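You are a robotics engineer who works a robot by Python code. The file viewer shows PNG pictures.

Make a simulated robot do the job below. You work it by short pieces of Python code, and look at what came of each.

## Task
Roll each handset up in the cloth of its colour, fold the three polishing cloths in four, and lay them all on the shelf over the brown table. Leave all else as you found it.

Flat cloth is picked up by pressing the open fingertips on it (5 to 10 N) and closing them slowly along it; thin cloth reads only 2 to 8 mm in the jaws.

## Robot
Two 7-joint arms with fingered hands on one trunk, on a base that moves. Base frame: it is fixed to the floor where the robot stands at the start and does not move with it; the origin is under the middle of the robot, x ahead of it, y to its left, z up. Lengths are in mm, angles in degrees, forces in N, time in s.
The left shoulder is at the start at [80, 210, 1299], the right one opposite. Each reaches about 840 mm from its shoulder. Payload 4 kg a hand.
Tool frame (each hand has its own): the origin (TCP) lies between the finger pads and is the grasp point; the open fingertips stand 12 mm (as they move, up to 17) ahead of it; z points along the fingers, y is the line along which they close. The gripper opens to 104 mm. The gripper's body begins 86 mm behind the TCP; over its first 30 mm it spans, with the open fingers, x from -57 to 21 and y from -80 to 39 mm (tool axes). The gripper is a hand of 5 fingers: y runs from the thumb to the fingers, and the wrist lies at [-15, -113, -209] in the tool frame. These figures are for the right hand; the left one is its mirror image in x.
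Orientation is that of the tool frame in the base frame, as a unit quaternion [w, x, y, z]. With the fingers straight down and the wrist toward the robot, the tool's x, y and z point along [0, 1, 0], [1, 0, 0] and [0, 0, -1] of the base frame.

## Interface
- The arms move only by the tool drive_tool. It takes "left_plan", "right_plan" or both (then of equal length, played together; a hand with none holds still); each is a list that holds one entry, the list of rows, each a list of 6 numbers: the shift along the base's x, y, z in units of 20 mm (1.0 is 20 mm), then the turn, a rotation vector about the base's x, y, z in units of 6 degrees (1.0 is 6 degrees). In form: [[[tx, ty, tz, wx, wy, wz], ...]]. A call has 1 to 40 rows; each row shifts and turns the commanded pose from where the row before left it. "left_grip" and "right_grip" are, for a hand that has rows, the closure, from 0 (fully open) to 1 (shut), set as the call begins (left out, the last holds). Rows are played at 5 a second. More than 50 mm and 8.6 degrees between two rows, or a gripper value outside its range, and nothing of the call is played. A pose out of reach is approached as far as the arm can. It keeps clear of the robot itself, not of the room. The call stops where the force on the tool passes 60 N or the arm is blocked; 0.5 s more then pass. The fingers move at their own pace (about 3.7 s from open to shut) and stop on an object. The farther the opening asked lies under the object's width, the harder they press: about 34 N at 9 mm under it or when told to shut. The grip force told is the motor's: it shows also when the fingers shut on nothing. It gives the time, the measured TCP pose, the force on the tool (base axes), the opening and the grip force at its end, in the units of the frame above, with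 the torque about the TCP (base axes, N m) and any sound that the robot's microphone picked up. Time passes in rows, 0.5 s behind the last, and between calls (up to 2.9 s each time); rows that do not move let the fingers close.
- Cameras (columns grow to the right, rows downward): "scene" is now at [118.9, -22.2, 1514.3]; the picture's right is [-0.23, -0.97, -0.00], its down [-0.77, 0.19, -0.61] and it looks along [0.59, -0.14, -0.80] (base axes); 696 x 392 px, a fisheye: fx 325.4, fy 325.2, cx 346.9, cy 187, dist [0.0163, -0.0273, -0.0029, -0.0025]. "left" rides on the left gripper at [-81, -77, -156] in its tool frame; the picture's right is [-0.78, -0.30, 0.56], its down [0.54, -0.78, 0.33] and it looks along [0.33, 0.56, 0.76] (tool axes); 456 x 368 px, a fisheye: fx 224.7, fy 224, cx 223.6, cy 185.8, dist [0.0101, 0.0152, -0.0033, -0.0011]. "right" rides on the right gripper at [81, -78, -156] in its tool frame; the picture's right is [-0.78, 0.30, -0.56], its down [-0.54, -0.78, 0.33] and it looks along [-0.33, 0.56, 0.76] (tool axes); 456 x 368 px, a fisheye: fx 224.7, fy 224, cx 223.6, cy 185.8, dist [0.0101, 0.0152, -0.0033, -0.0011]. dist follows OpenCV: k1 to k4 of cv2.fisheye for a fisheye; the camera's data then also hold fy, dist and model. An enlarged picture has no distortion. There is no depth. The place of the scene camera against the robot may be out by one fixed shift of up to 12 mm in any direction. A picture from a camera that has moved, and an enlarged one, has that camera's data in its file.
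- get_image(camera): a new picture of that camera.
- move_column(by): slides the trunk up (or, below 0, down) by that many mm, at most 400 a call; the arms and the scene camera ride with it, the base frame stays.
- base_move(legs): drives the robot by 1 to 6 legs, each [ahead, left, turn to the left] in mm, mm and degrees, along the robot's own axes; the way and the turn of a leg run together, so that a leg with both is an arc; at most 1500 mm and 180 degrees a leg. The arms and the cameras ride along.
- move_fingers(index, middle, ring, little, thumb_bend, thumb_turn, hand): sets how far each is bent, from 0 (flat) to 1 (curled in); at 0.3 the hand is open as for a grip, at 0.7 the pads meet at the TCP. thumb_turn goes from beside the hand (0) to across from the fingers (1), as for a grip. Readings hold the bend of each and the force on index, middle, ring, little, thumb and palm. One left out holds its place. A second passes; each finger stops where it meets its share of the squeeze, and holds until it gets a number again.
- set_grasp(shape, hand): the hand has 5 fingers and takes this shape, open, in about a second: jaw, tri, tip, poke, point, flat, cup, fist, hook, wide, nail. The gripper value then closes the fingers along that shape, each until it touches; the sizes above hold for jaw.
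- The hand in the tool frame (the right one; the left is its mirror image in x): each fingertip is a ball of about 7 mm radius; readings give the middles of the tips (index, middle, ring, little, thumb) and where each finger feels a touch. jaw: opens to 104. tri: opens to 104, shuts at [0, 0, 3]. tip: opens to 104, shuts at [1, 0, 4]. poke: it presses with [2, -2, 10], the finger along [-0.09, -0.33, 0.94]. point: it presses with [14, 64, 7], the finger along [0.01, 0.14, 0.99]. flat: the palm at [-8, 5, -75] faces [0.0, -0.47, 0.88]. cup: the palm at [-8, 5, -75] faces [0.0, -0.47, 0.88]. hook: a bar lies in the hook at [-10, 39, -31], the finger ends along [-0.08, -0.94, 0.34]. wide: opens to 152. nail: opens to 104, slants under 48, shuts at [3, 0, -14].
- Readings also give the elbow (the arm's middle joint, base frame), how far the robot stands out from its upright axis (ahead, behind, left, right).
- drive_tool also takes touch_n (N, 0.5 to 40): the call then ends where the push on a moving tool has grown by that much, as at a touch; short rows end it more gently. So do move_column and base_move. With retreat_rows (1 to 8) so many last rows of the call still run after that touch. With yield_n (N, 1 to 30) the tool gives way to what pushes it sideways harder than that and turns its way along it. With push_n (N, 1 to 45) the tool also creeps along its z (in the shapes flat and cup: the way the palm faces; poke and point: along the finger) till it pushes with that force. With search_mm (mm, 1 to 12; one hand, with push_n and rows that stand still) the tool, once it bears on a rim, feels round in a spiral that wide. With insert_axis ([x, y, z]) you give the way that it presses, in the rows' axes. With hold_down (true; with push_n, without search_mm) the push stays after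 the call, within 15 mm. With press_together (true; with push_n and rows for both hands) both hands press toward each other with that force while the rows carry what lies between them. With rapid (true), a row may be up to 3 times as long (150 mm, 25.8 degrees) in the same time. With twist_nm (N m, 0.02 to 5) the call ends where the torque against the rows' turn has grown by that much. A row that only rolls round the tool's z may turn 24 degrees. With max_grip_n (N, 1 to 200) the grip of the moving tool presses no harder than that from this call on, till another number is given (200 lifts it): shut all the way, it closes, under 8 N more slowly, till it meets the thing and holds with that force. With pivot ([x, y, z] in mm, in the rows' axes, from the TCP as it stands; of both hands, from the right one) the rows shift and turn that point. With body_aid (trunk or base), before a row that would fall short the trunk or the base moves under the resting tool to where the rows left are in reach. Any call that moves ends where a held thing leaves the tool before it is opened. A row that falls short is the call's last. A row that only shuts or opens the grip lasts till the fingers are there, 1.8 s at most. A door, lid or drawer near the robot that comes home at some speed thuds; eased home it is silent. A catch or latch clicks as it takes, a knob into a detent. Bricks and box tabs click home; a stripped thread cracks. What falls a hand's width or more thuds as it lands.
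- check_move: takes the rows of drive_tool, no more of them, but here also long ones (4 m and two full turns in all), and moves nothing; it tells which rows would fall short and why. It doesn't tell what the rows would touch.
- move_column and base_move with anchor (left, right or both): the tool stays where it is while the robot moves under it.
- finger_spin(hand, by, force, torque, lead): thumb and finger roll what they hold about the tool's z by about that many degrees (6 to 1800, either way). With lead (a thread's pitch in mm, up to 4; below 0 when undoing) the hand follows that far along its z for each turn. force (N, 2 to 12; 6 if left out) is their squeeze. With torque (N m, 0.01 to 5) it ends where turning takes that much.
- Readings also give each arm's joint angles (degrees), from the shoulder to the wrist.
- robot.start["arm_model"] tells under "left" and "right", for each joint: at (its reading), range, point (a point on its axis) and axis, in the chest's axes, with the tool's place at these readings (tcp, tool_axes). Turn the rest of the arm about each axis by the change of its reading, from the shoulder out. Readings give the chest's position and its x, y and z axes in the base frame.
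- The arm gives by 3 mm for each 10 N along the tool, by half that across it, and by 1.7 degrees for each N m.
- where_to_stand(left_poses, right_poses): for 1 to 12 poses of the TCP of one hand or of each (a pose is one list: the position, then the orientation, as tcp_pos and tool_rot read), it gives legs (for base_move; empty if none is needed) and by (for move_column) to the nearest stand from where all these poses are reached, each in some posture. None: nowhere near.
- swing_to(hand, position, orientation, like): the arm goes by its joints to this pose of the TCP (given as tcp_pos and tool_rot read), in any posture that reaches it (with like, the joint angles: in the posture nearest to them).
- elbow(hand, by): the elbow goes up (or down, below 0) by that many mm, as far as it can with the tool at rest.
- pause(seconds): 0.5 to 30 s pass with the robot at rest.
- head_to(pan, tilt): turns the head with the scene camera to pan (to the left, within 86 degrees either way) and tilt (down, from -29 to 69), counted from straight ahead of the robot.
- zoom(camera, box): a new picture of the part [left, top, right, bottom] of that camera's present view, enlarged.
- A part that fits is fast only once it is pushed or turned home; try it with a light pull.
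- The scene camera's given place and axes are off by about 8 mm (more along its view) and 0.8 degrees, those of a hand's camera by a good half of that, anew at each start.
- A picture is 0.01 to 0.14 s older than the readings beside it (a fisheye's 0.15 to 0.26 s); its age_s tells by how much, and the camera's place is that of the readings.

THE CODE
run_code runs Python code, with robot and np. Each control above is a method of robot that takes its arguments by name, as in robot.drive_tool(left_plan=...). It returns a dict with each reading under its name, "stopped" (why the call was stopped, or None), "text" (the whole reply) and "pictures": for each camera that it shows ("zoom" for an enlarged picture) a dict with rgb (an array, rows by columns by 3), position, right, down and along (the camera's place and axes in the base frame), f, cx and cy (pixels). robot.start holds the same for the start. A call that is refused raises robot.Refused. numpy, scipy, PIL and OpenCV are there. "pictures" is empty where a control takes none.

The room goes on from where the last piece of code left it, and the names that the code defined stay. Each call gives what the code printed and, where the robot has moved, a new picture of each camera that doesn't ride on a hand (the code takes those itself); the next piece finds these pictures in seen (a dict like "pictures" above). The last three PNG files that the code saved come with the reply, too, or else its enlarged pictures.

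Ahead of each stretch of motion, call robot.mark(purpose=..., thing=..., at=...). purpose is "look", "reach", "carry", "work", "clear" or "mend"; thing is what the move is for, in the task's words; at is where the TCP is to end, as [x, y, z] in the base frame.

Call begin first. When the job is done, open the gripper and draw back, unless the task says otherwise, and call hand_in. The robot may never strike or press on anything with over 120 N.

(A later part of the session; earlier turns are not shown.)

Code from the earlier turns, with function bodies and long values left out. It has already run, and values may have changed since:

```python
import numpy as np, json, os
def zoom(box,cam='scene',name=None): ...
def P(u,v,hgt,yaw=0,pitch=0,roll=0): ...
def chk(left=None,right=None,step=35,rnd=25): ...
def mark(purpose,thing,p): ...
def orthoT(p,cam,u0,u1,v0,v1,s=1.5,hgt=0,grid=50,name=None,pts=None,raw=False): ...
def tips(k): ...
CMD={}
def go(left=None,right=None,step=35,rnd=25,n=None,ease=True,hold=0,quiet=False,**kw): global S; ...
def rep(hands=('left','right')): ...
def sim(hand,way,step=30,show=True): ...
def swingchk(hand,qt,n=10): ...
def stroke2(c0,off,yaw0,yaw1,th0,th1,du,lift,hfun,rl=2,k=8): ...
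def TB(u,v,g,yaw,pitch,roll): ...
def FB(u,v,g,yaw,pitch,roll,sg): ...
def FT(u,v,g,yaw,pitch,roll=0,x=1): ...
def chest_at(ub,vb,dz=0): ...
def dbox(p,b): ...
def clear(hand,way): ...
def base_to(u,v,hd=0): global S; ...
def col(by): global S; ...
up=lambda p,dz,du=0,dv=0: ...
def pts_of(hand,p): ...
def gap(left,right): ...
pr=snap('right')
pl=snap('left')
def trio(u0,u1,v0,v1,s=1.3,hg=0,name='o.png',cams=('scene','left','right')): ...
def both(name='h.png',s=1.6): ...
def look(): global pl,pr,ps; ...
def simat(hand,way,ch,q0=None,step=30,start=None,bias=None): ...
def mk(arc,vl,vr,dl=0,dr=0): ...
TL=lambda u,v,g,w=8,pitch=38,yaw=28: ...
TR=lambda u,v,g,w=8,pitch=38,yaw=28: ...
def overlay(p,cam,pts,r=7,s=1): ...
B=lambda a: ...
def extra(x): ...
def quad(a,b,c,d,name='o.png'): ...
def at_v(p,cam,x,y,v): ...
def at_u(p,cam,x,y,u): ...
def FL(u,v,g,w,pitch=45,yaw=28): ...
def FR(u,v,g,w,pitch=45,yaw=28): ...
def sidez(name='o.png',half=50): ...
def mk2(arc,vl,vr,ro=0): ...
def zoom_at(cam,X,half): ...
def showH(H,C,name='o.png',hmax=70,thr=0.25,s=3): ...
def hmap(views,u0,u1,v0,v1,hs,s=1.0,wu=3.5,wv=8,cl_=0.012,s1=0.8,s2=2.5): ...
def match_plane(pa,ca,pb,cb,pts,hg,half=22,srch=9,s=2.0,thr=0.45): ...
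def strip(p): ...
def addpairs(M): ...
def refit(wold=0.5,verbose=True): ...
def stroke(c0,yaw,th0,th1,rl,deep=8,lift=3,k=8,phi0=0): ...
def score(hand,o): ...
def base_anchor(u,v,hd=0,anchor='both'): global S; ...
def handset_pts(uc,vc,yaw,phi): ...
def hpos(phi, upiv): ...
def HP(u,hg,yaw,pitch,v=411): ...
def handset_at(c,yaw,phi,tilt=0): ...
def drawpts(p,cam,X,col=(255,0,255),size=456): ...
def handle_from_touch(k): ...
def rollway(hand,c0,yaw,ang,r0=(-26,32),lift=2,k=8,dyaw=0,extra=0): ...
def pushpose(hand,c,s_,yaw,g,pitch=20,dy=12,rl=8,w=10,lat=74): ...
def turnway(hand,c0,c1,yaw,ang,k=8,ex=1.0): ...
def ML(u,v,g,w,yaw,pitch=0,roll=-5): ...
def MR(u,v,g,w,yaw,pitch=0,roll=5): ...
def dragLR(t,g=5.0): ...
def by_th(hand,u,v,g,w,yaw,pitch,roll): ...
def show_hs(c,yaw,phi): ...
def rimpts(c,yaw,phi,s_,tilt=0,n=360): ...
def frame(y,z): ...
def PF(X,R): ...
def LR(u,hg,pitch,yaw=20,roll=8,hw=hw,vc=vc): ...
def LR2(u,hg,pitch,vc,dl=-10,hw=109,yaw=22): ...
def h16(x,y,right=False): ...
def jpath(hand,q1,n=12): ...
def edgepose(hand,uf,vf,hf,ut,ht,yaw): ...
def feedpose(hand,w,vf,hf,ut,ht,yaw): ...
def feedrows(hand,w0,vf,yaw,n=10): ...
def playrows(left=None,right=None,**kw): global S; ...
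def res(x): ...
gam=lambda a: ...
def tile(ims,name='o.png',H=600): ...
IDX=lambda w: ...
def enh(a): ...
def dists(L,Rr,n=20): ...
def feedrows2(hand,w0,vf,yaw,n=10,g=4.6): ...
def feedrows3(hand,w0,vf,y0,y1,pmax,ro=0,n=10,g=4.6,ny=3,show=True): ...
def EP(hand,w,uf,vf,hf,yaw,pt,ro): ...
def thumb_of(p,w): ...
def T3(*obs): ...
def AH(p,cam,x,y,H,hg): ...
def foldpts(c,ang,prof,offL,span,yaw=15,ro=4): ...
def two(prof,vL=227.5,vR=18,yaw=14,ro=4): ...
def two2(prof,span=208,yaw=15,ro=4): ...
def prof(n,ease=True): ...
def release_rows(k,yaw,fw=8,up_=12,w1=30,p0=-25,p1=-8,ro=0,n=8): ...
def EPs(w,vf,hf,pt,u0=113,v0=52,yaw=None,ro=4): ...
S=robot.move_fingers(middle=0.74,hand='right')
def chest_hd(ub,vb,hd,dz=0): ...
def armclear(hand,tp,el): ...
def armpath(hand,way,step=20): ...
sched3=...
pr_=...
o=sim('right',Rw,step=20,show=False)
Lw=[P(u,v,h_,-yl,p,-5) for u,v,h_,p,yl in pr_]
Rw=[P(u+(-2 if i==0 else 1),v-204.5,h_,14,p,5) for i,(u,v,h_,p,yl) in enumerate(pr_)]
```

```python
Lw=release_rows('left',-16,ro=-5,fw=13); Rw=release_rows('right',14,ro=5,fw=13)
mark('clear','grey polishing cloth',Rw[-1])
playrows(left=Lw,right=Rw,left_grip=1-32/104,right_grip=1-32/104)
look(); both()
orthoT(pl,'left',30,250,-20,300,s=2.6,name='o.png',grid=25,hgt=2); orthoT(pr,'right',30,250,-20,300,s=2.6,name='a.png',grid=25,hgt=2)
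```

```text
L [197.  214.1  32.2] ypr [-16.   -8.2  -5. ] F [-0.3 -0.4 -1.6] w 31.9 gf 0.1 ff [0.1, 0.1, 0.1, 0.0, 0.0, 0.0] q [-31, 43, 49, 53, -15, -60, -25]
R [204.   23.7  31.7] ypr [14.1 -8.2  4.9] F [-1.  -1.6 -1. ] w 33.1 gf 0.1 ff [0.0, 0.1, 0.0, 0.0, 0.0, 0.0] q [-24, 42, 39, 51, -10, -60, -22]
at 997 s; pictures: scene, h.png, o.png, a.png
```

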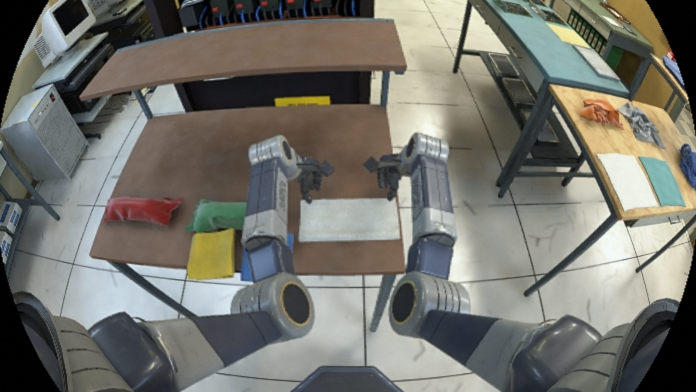

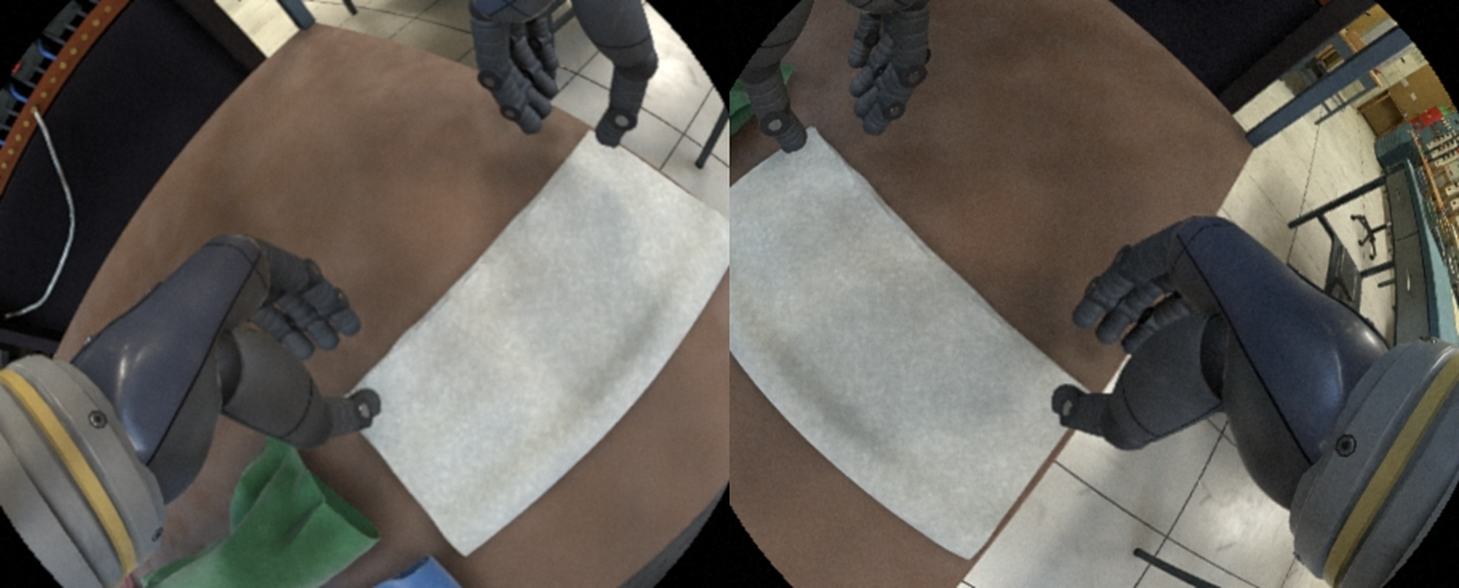

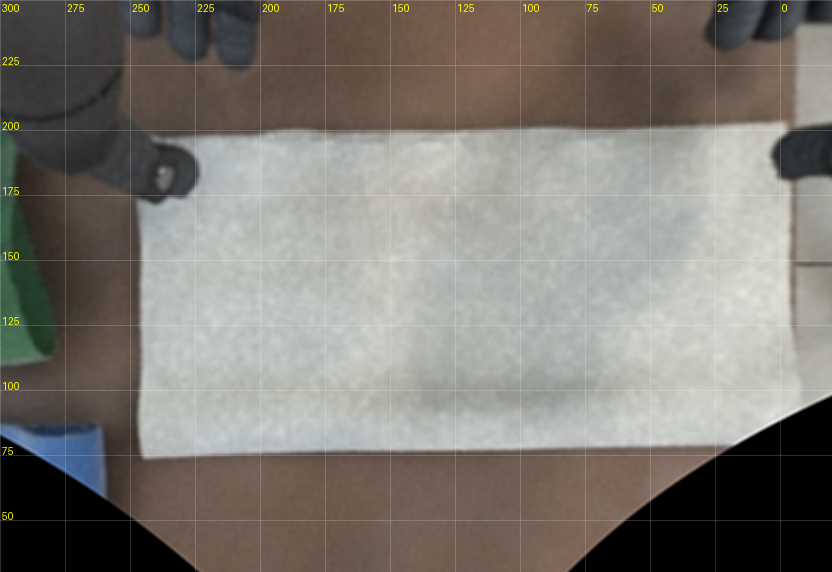

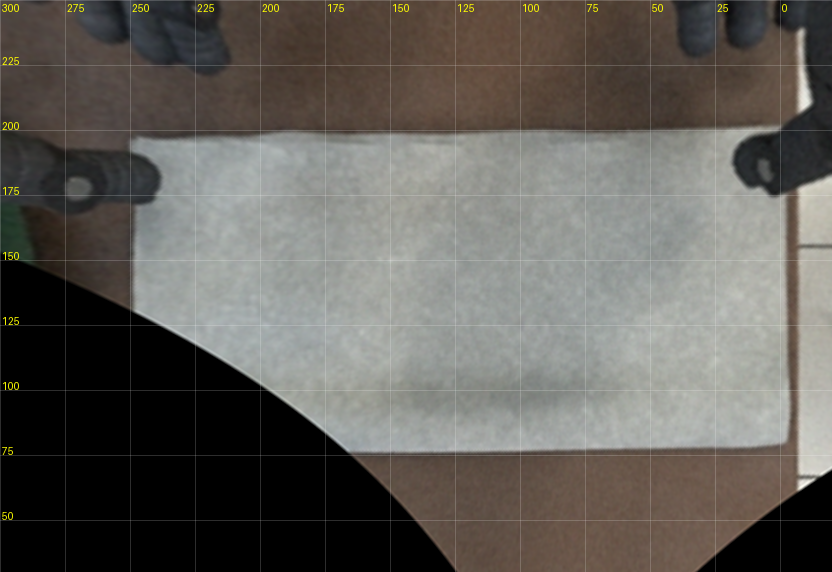

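```python
def mkfold(Yh,uc=139):
    off=11*np.sin(np.radians(Yh))+2
    E=lambda w,vf,hf,pt: EP('right',w,uc+off,vf,hf,Yh,pt,4)
    appr=[P(uc+30,15,65,45,-5,4),E(38,28,22,-4),E(38,28,6.8,-4)]
    drag=[E(38,22,6.8,16),E(38,11,6.5,30)]
    pin=[E(w,uf,hf+2,pt) for w,uf,hf,pt in sched3]
    arc=[P(uc,2,52,Yh,30,3),P(uc,45,97,Yh,15,2),P(uc,103,99,Yh,0,0),P(uc,148,60,Yh,-15,0),P(uc,164,41,Yh,-23,0),P(uc,173,23,Yh,-29,0)]
    return appr,drag,pin,arc
for Yh in (90,84):
  for ub,vb in ((-350,132),(-325,132),(-325,100)):
    W=sum(mkfold(Yh),[])
    o=simat('right',W,chest_hd(ub,vb,0),start=(CMD['right'][0]+[ub+415,vb-132,0],CMD['right'][1]))
    print(Yh,ub,vb,'min',o.min(0)[:8].round(),'max',o.max(0)[:8].round())
print(robot.start['arm_model']['right']['range'])
```

```text
90 -350 132 min [ -38.   28.   20.    2.  -10. -108. -137.    0.] max [ 30.  59.  42.  76.  32. -60. -23. 168.]
90 -325 132 min [ -42.   23.   21.    2.  -10. -111. -138.    0.] max [ 28.  53.  44.  82.  34. -60. -23. 110.]
90 -325 100 min [ -43.   23.   20.    2.  -10. -108. -136.    0.] max [ 20.  49.  44.  82.  37. -60. -23.  52.]
84 -350 132 min [ -39.   28.   21.    2.  -10. -106. -137.    0.] max [ 28.  53.  45.  76.  35. -60. -23. 115.]
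84 -325 132 min [ -42.   23.   22.    8.  -10. -108. -133.    0.] max [ 18.  42.  47.  82.  38. -60. -23.   0.]
84 -325 100 min [ -44.   23.   20.   17.  -10. -105. -130.    0.] max [ 10.  44.  46.  82.  41. -60. -23.   0.]
[[-107.0, 107.0], [-66.0, 124.0], [-147.0, 147.0], [2.0, 147.0], [-164.0, 164.0], [-115.0, 115.0], [-172.0, 172.0]]
at 997 s; pictures: none, as the robot has not moved
```

```python
Yh=85; off=13
E=lambda w,uc,vf,hf,pt: EP('right',w,uc+off,vf,hf,Yh,pt,4)
Ra=[P(190,18,62,35,-6,4),P(150,5,52,68,-5,4),E(38,139,27,20,-4),E(38,139,27,6.8,-4)]
La=[P(175,214,40,-16,-4,-4),EP('left',32,163,215,18,16,0,4),EP('left',32,163,215,6.6,16,0,4)]
Rd=[E(38,41,22,6.8,-3)]; Ld=[EP('left',32,65,210,6.6,16,0,4)]
Rp=[E(38,41,18,6.8,15),E(38,41,11,6.5,30)]
pin=[E(w,41,uf,hf,pt) for w,uf,hf,pt in [(33,9,6.3,33),(27.4,7,6.3,35),(21.8,5,6.3,37),(16.2,3,6.3,38),(10.6,0,6.5,38),(5,-3,7,38),(-.6,-6,8,38),(-1,-8,9.5,38)]+[(-1,-8,11,38)]*4]
uc=41
arcG=[P(uc,2,52,Yh,30,3),P(uc,45,97,Yh+1,15,2),P(uc,103,99,Yh+3,0,0),P(uc,148,60,Yh+4,-15,0),P(uc,164,41,Yh+4,-23,0),P(uc,173,23,Yh+4,-29,0)]
sim('right',Ra+Rd+Rp+pin+arcG); sim('left',La+Ld); gap(La,Ra)
```

```text
end [-43.  38.  20.  53.  -5. -86. -63.   0.] min [ -43.   26.   20.   28.  -10. -109. -126.    0.] max [  8.  46.  46.  80.  38. -60. -22.   0.] elbow [-214.5   44.6  245.5]
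end [-69.   1.  54.  91.   4. -54.  -1.   0.] min [-69.   1.  49.  52. -15. -60. -26.   0.] max [-31.  43.  56.  91.   4. -54.  -1.   0.] elbow [-350.3  344.   191.7]
hand gap min 42 at 0 end 128
at 997 s; pictures: none, as the robot has not moved
```

```python
mark('reach','grey polishing cloth',Ra[-1])
go(left=La,right=Ra,step=24,rnd=12,right_grip=1-38/104)
mark('work','grey polishing cloth',Rd[-1])
go(left=Ld,right=Rd,step=18)
look(); both()
```

```text
L [137.8 210.5  12.9] ypr [-15.8   0.1  -3.8] F [ 0.4 -0.3  2.8] w 32.3 gf 0.1 ff [0.1, 0.0, 0.0, 0.0, 0.0, 0.1] q [-46, 25, 52, 72, -2, -54, -23]
R [139.4   1.1  14.9] ypr [85.2 -4.1  4.2] F [0.2 0.5 5. ] w 38.4 gf 0.0 ff [0.0, 0.0, 0.0, 0.1, 0.0, 0.0] q [-7, 47, 28, 34, 12, -86, -98]
L [ 40.5 205.7  12.9] ypr [-15.8   0.1  -3.8] F [1.9 0.4 1.7] w 30.8 gf 0.1 ff [0.1, 0.0, 0.1, 0.0, 0.0, 0.0] q [-67, 1, 52, 91, 3, -55, 0]
R [41.9 -3.7 14.6] ypr [85.  -2.7  4. ] F [ 2.9 -1.5  6.2] w 39.1 gf 0.0 ff [0.0, 0.0, 0.0, 0.0, 0.0, 0.0] q [-18, 26, 34, 67, 20, -97, -96]
at 1003 s; pictures: scene, h.png
```

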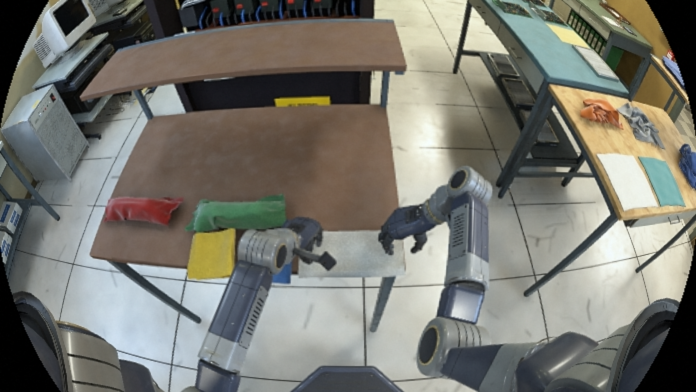

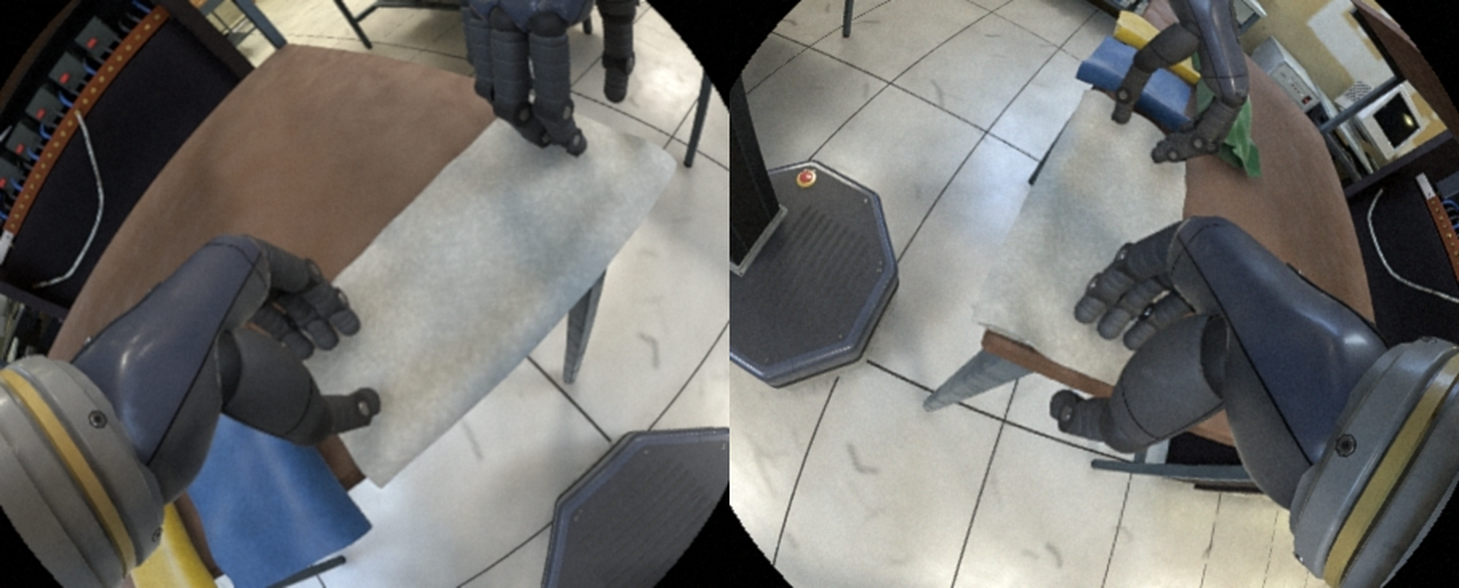

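```python
mark('clear','grey polishing cloth',P(60,350,125))
Lw=[P(40,207,45,-16,2,-4),P(50,270,105,-25,6,-4),P(70,355,125,-36,10,-4)]
sim('left',Lw)
go(left=Lw,step=35,left_grip=1-50/104)
mark('work','grey polishing cloth',Rp[-1])
go(right=Rp,step=12,rnd=6)
look(); both()
zr=zoom([130,170,290,310],'right'); tile([zr],'b.png',700)
print(tips('right').round(1))
```

```text
end [-27.  23.  64.  96.  25. -94. -67.   0.] min [-67.   0.  53.  91.   4. -94. -67.   0.] max [-27.  23.  66. 104.  25. -54.  -1.   0.] elbow [-244.6  276.1  213.3]
L [ 70.1 355.3 125.3] ypr [-36.1  10.   -4.1] F [ 0.4 -0.1 -0.9] w 50.2 gf 0.1 ff [0.1, 0.0, 0.0, 0.0, 0.0, 0.0] q [-26, 23, 63, 96, 26, -94, -67]
R [ 41.6 -13.1  -1.1] ypr [85.3 30.2  3.9] F [-0.3 -0.   5.9] w 39.5 gf 0.0 ff [0.0, 0.0, 0.1, 0.0, 0.0, 0.0] q [3, 33, 41, 38, 34, -103, -121]
[[ 37.1  11.3   8.4]
 [ 54.2  11.8   8.4]
 [ 70.2   7.9  10.5]
 [ 86.    3.5  20.8]
 [ 40.  -35.4 -16.9]]
at 1008 s; pictures: scene, h.png, b.png
```

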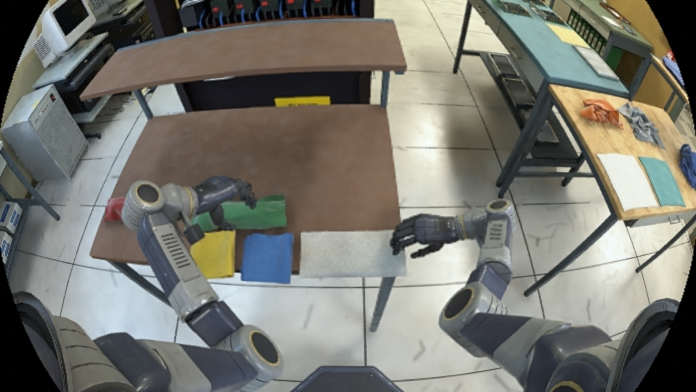

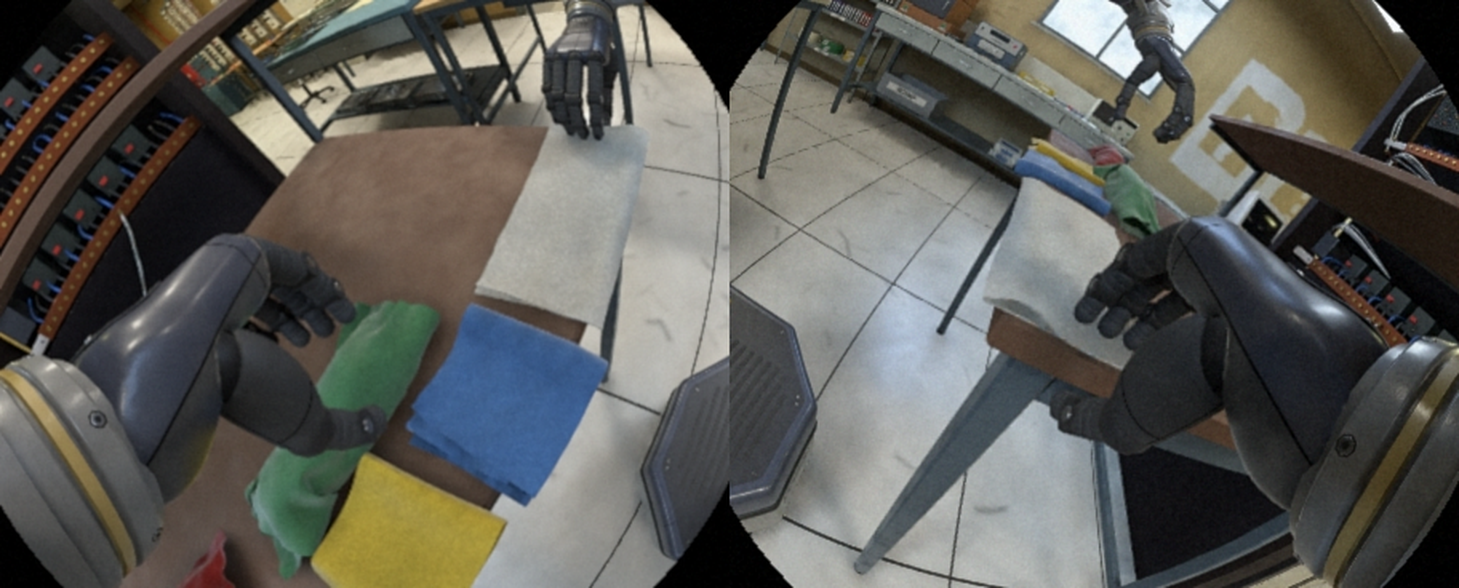

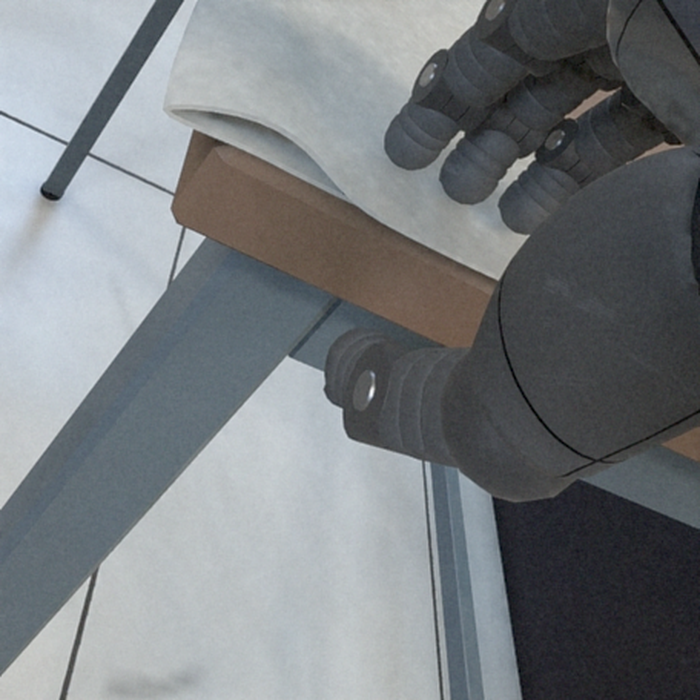

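```python
for x,y,hg in [(385,222,3),(450,258,3),(495,280,3),(190,128,1),(260,157,1),(330,192,1),(165,108,4)]: print(AH(zr,'right',x,y,700,hg).round(1))
zl=zoom([280,60,420,210],'left'); zs=zoom([290,210,430,300],'scene'); tile([zl],'a.png',700)
orthoT(zs,'scene',-60,140,-40,290,s=2.7,name='o.png',grid=25,hgt=2)
```

```text
[ 31.6 -16.4   3. ]
[ 48.7 -17.4   3. ]
[ 61.2 -17.1   3. ]
[-12.7 -15.1   1. ]
[  2.6 -13.    1. ]
[ 19.2 -12.8   1. ]
[-19.  -17.4   4. ]
at 1008 s; pictures: a.png, o.png
```

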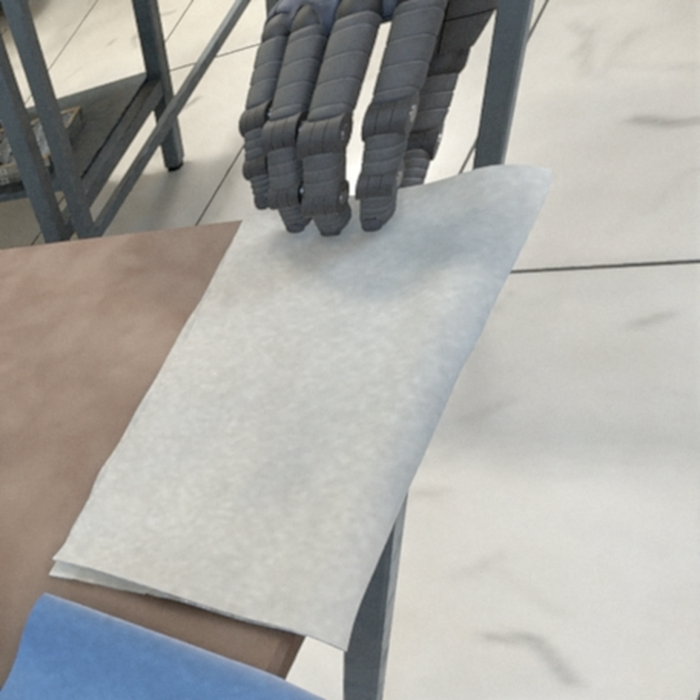

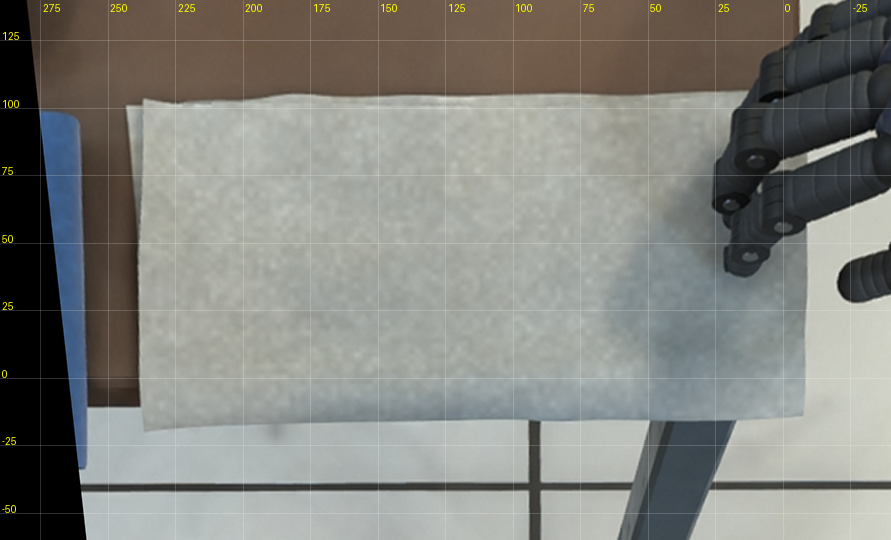

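```python
playrows(right=[E(38,41,7,6.5,30),E(38,41,3,6.5,30),E(38,41,2.5,6.5,30),E(38,41,3,13,31),E(38,41,11,14,31),E(38,41,11.5,9,32),E(38,41,11.5,6.4,32)])
look(); zr=zoom([130,170,290,310],'right'); zs=zoom([370,215,450,295],'scene'); tile([zr,zs],'b.png',700)
orthoT(zs,'scene',-60,140,-60,100,s=4,name='o.png',grid=10,hgt=2)
```

```text
R [ 42.2 -13.5  -2.4] ypr [84.9 32.3  4. ] F [-0.6 -1.8  4.6] w 39.5 gf 0.0 ff [0.1, 0.1, 0.1, 0.0, 0.0, 0.0] q [4, 34, 41, 34, 34, -103, -122]
at 1010 s; pictures: scene, b.png, o.png
```

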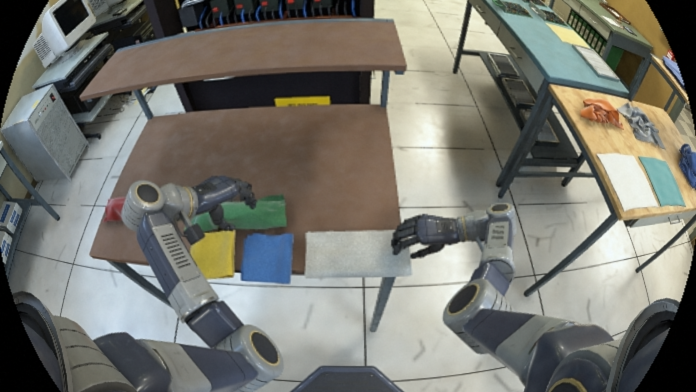

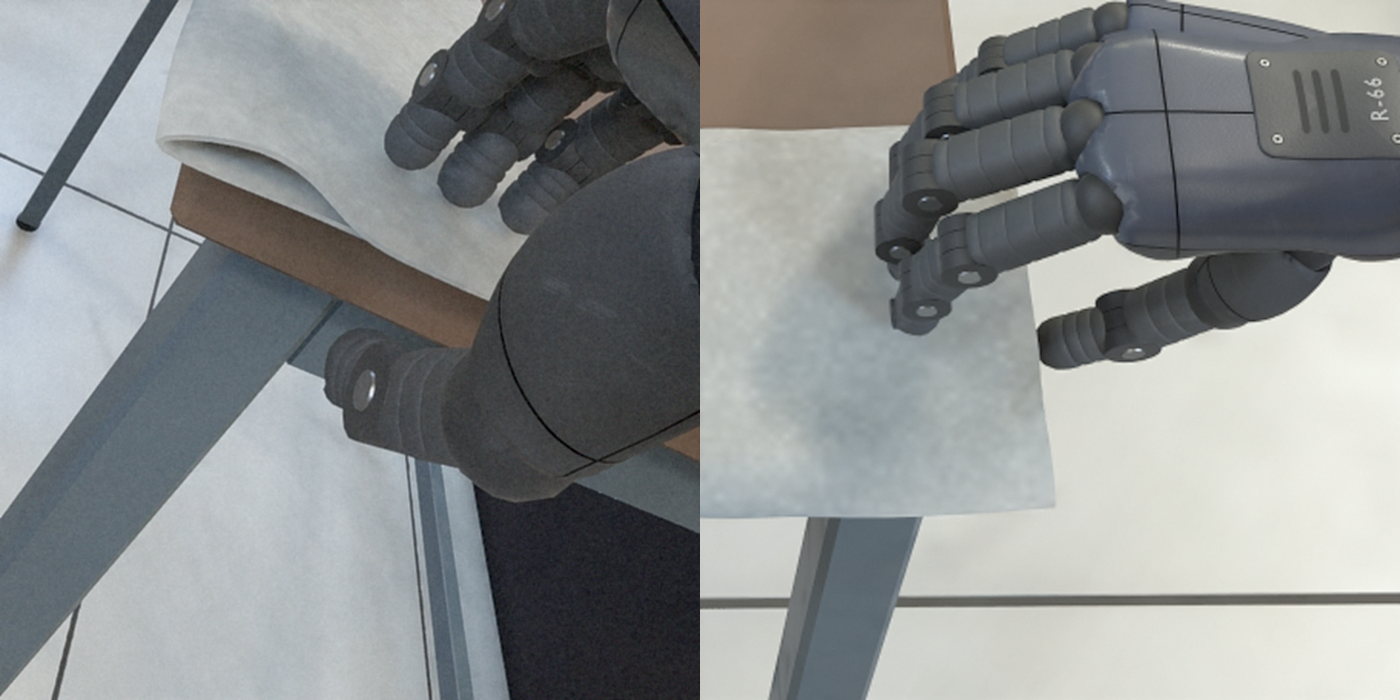

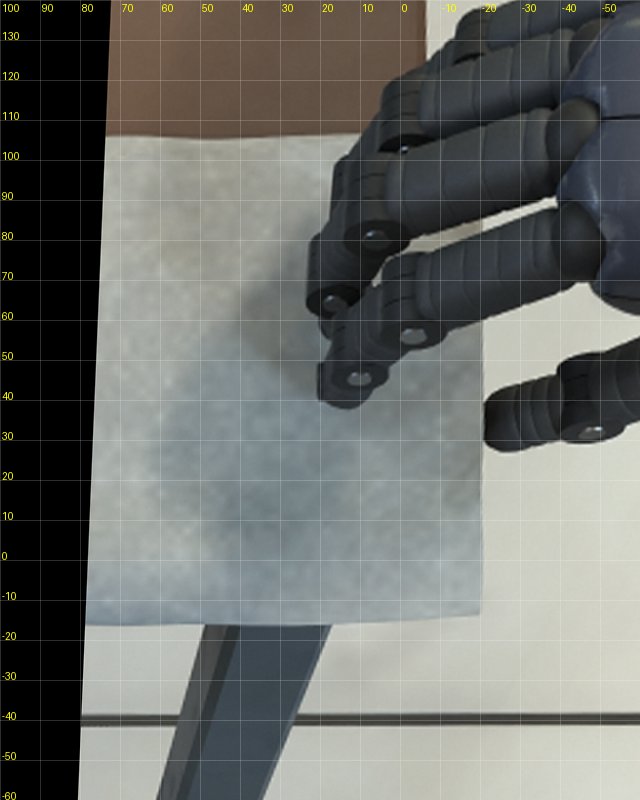

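```python
pin=[E(w,41,uf,hf,pt) for w,uf,hf,pt in [(33,10,7.3,34),(27.4,8,7.5,36),(21.8,5.5,7.5,38),(16.2,3,7.5,38),(10.6,0,7.6,38),(5,-3,8,38),(-.6,-6,9,38),(-1,-8,10,38)]+[(-1,-8,11.5,38)]*4]
mark('reach','grey polishing cloth',pin[-1])
playrows(right=pin,right_grip=1,max_grip_n=11)
print(S['right_fingertips'])
look(); zr=zoom([130,170,290,310],'right'); zl=zoom([280,60,420,210],'left'); tile([zr,zl],'b.png',700)
```

```text
R [ 43.5 -16.2  11.9] ypr [85.1 38.1  3.7] F [0.2 0.3 4.2] w 0.0 gf 11.0 ff [0.0, 0.0, 0.1, 0.0, 0.1, 0.0] q [8, 36, 42, 30, 35, -106, -125]
[[4.5, 4.6, 3.5], [-11.6, 4.3, 4.3], [-27.4, 0.5, 0.1], [-42.9, 2.0, -12.2], [-2.2, -9.9, 3.7]]
at 1013 s; pictures: scene, b.png
```

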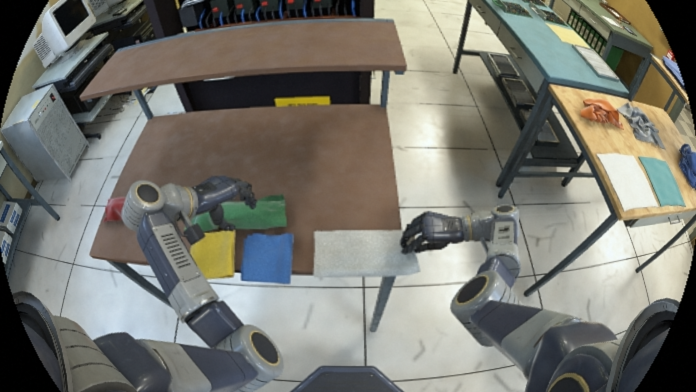

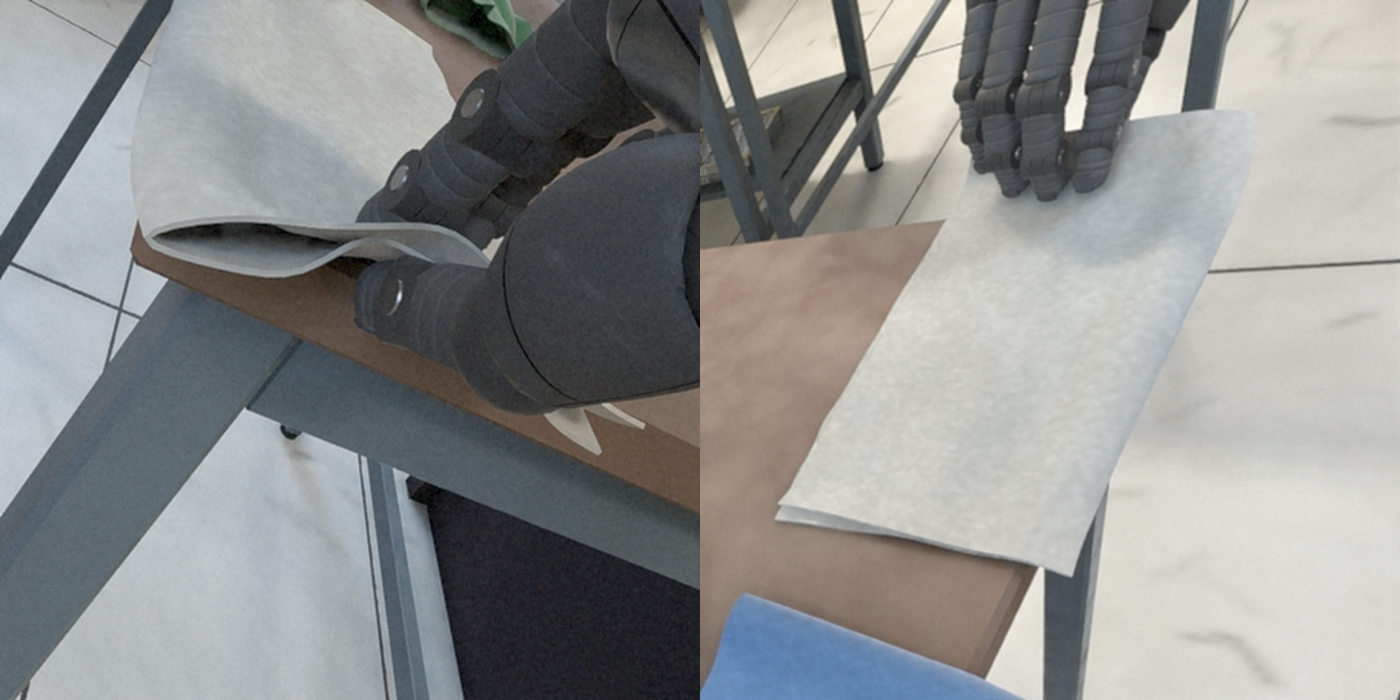

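```python
nl=AH(zl,'left',1073-700,577,700,2); fl=AH(zl,'left',775-700,520,700,1); fl2=AH(zl,'left',779-700,503,700,6); print(nl,fl,fl2)
ve=(nl[1]+fl[1])/2; uc=42.5; Yh=85
arcG=[P(uc,0,52,Yh,30,3),P(uc,43,97,Yh+1,15,2),P(uc,ve-106,99,Yh+3,0,0),P(uc-1,ve-57,60,Yh+4,-15,0),P(uc-1,ve-40,41,Yh+5,-23,0),P(uc-1,ve-31,23,Yh+5,-29,0)]
sim('right',arcG); gap([CMD['left']],arcG)
mark('work','grey polishing cloth',arcG[-1])
go(right=arcG,step=22)
look()
zr=zoom([90,140,290,340],'right'); zl=zoom([280,70,430,220],'left'); zs=zoom([295,210,395,300],'scene')
tile([zr,zl,zs],'o.png',560)
```

```text
[-19.2 206.4   2. ] [102.2 208.7   1. ] [102.1 201.4   6. ]
end [-42.  39.  18.  51.  -4. -85. -63.   0.] min [ -42.   27.   18.   28.   -4. -109. -125.    0.] max [  9.  39.  44.  79.  39. -85. -63.   0.] elbow [-211.4   42.9  246.7]
hand gap min 87 at 30 end 87
R [ 41.8 177.   22.9] ypr [ 89.9 -28.8   0. ] F [0.5 0.5 1.7] w 0.0 gf 10.9 ff [0.1, 0.1, 0.0, 0.0, 0.0, 0.0] q [-43, 39, 18, 52, -4, -85, -63]
at 1017 s; pictures: scene, o.png
```

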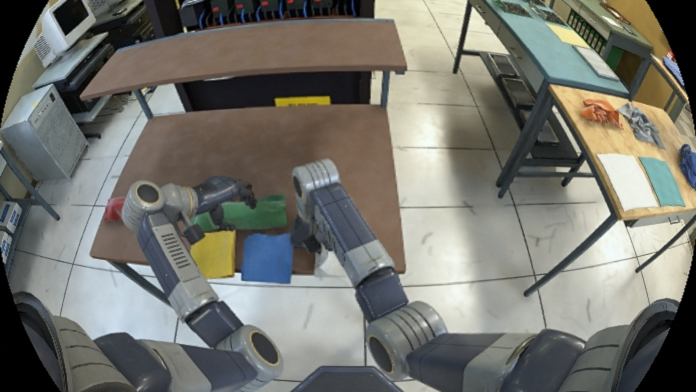

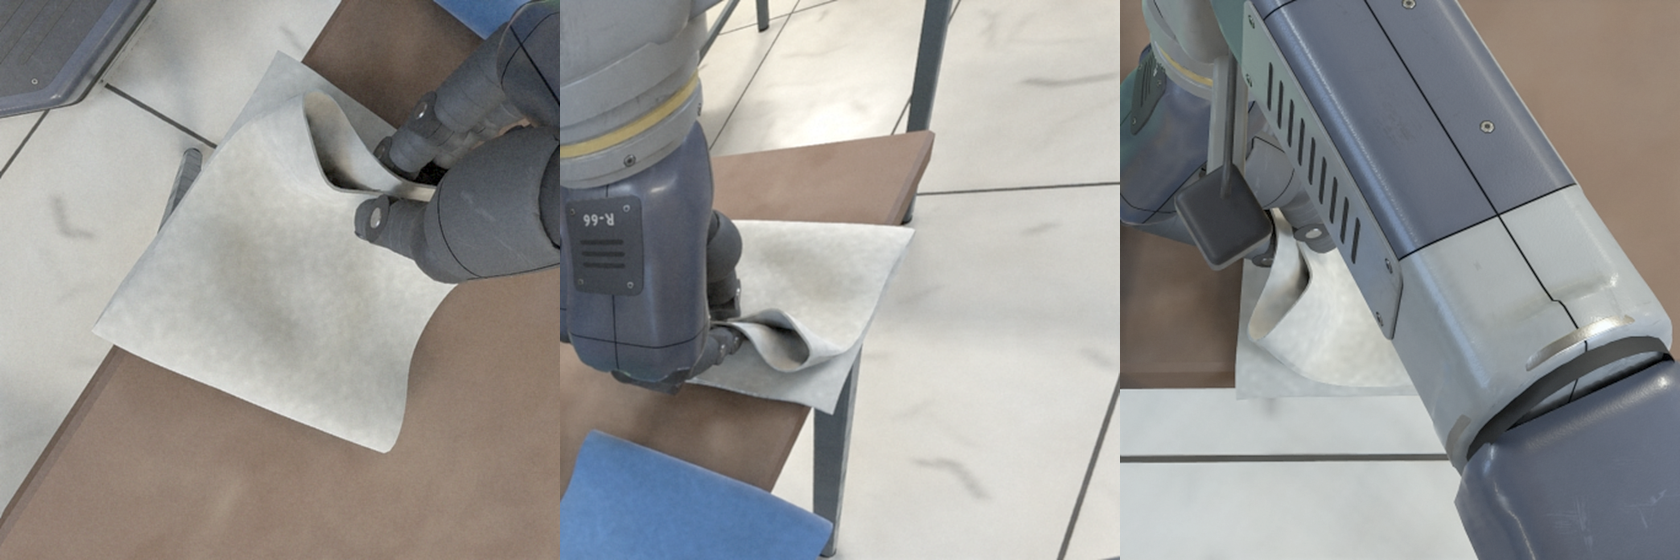

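```python
Rw=release_rows('right',90,fw=10,up_=14,w1=36,p0=-29,p1=-6,n=9)
mark('clear','grey polishing cloth',Rw[-1])
playrows(right=Rw,right_grip=1-36/104)
look()
zr=zoom([80,140,290,350],'right'); zl=zoom([280,70,430,220],'left'); zs=zoom([295,210,395,300],'scene')
tile([zr,zl,zs],'o.png',560)
```

```text
R [ 43.4 201.2  37.9] ypr [90.  -5.9  0.1] F [ 1.5 -0.7  0.2] w 33.8 gf 0.2 ff [0.0, 0.0, 0.0, 0.1, 0.0, 0.0] q [-42, 33, 29, 62, 15, -83, -75]
at 1020 s; pictures: scene, o.png
```

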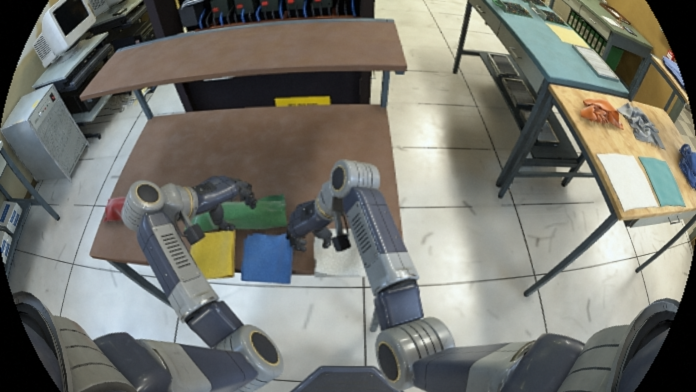

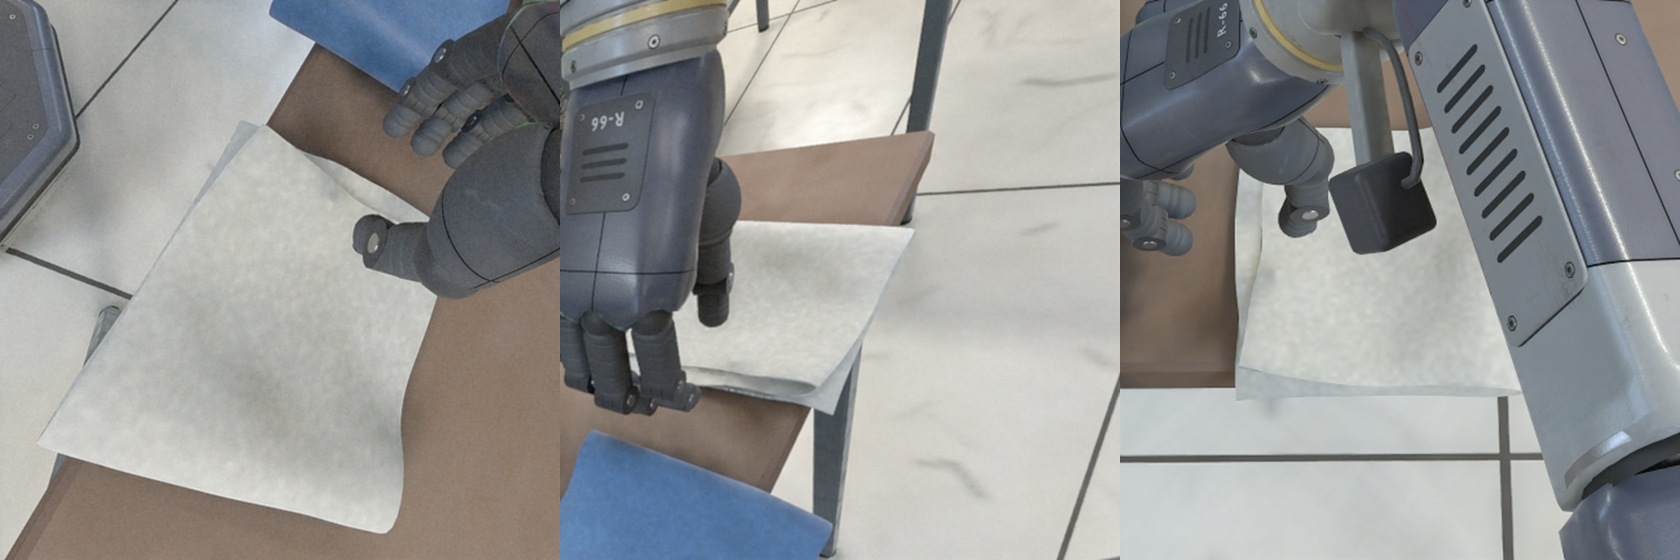

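```python
for x,y,hg in [(243,122,2),(266,126,8),(38,442,6),(388,533,8)]: print(AH(zr,'right',x,y,560,hg).round(1))
for x,y,hg in [(608,362,0),(526,505,0),(471,304,8),(405,424,6),(506,520,3),(369,453,8),(312,565,6)]: print(AH(pl,'left',x,y,589,hg).round(1))
HS=321
def pickway(hand,vf,yw,uf0=14):
    return [EP(hand,38,uf0,vf,30,yw,22,4),EP(hand,38,uf0,vf,11,yw,24,4),EP(hand,0,-8,vf,13,yw,38,4)]
def layway(hand,v,yw):
    sg=-1 if hand=='left' else 1
    return [P(u,v,h_,sg*yw,p,sg*4) for u,h_,p in [(20,150,40),(200,400,45),(330,HS+140,45),(455,HS+125,45),(450,HS+95,42),(405,HS+50,36),(378,HS+16,30)]]
for ub,vb in ((-415,132),(-415,230),(-380,230)):
  for hand,vf,vs,yws,q0 in (('right',136,85,(10,22),None),('left',466,375,(0,10,20),None)):
    for yw in yws:
        st=(CMD[hand][0]+[ub+415,vb-132,0],CMD[hand][1])
        o=simat(hand,pickway(hand,vf,yw),chest_hd(ub,vb,0),start=st)
        o2=simat(hand,layway(hand,vs,yw),chest_hd(ub,vb,0),start=pickway(hand,vf,yw)[-1],q0=o[-1][:7])
        print(ub,vb,hand,yw,'pick',o[-1,:8].round(),'maxerr',o[:,7].max().round(),'lay',o2[-1,:8].round(),o2[:,7].max().round(),'j5',o2[:,4].min().round(),o2[:,4].max().round())
```

```text
[-18.8 198.2   2. ]
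[-10.1 200.    8. ]
[-20.1  79.6   6. ]
[114.   79.2   8. ]
[-33.8 260.7   0. ]
[-27.1 378.9   0. ]
[ 93.4 255.8   8. ]
[ 90.3 373.9   6. ]
[-21.2 394.8   3. ]
[103.  411.5   8. ]
[ 85.2 525.8   6. ]
-415 132 right 10 pick [-60. -15.   3.  81. -93. -41. 112.   0.] maxerr 0.0 lay [-24.  66.  35.  49. -11. -43. -19.   0.] 0.0 j5 -93.0 -4.0
-415 132 right 22 pick [ 32. -29. -35.  84. -69.  22.  47.   0.] maxerr 0.0 lay [  -2.   65.  -12.   44. -148.   44.  163.    0.] 1.0 j5 -161.0 -69.0
-415 132 left 0 pick [  -9.  -25.   33.   83.  120.  -33. -114.    0.] maxerr 0.0 lay [-107.  -61.  120.  104.  164.   79. -142.  468.] 508.0 j5 108.0 164.0
-415 132 left 10 pick [ -16.  -21.   47.   79.  110.  -47. -108.    0.] maxerr 0.0 lay [ -4.  67.  38.  49.   8. -54. -43.   0.] 0.0 j5 8.0 110.0
-415 132 left 20 pick [ -23.  -13.   65.   73.   96.  -66. -105.    0.] maxerr 0.0 lay [  2.  70.  34.  40.  19. -59. -53.   0.] 42.0 j5 19.0 98.0
-415 230 right 10 pick [ 17. -30. -18.  88. -42.  18.  31.   0.] maxerr 0.0 lay [-107.  -66.  101.   85.   27.  -42.   53.  361.] 439.0 j5 -46.0 27.0
-415 230 right 22 pick [-55. -30.  20.  87.  33.  17. -16.   0.] maxerr 0.0 lay [-107.  -66.  102.   77.   54.  -30.   23.  344.] 421.0 j5 31.0 54.0
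-415 230 left 0 pick [-29. -33.  18.  89.  24.  18.  -8.   0.] maxerr 0.0 lay [ 16.  67. -49.  55.  19. -44.  33.   0.] 0.0 j5 -12.0 25.0
-415 230 left 10 pick [-74. -47.  27.  87.  68.  35. -25.   0.] maxerr 0.0 lay [-107.  -62.  115.  111.  164.   84. -138.  507.] 544.0 j5 68.0 164.0
-415 230 left 20 pick [ -21.  -26.   33.   83.  116.  -40. -113.    0.] maxerr 0.0 lay [ -8.  66.  30.  46.  15. -54. -42.   0.] 0.0 j5 15.0 116.0
-380 230 right 10 pick [ 15. -35. -15.  90. -37.  21.  26.   0.] maxerr 0.0 lay [-107.  -66.  100.   89.   27.  -44.   53.  320.] 397.0 j5 -39.0 27.0
-380 230 right 22 pick [-45. -34.  11.  90.  25.  19. -12.   0.] maxerr 0.0 lay [-107.  -66.  102.   82.   53.  -32.   24.  302.] 378.0 j5 25.0 53.0
-380 230 left 0 pick [-28. -39.  14.  91.  29.  23. -12.   0.] maxerr 0.0 lay [ 21.  64. -52.  67.  17. -49.  36.   0.] 0.0 j5 -13.0 30.0
-380 230 left 10 pick [-70. -50.  20.  89.  65.  39. -25.   0.] maxerr 0.0 lay [-107.  -61.  114.  115.  164.   84. -138.  469.] 506.0 j5 65.0 164.0
-380 230 left 20 pick [ -14.  -31.   29.   86.  118.  -43. -116.    0.] maxerr 0.0 lay [-10.  59.  27.  60.  17. -60. -38.   0.] 0.0 j5 17.0 118.0
at 1020 s; pictures: none, as the robot has not moved
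```

```python
mark('reach','grey and yellow polishing cloths',P(-15,145,30))
base_anchor(-445,298,0,anchor='right'); rep()
look(); both()
zs=zoom([270,205,430,300],'scene')
orthoT(zs,'scene',-70,150,40,560,s=2.5,name='o.png',grid=25,hgt=4)
```

```text
base None [-448.2  300.6    0. ] None
L [ 37.7 524.5 125.4] ypr [-35.5   9.9  -4.1] F [ 0.2 -0.1 -2.2] w 50.2 gf 0.1 ff [0.0, 0.1, 0.1, 0.1, 0.0, 0.1] q [-26, 23, 63, 96, 26, -94, -67]
R [ 44.  199.8  38.2] ypr [90.1 -5.8  0. ] F [ 0.2 -1.1  0.5] w 33.8 gf 0.0 ff [0.0, 0.0, 0.1, 0.1, 0.0, 0.1] q [-21, 31, 30, 66, 16, -96, -94]
at 1024 s; pictures: scene, h.png, o.png
```

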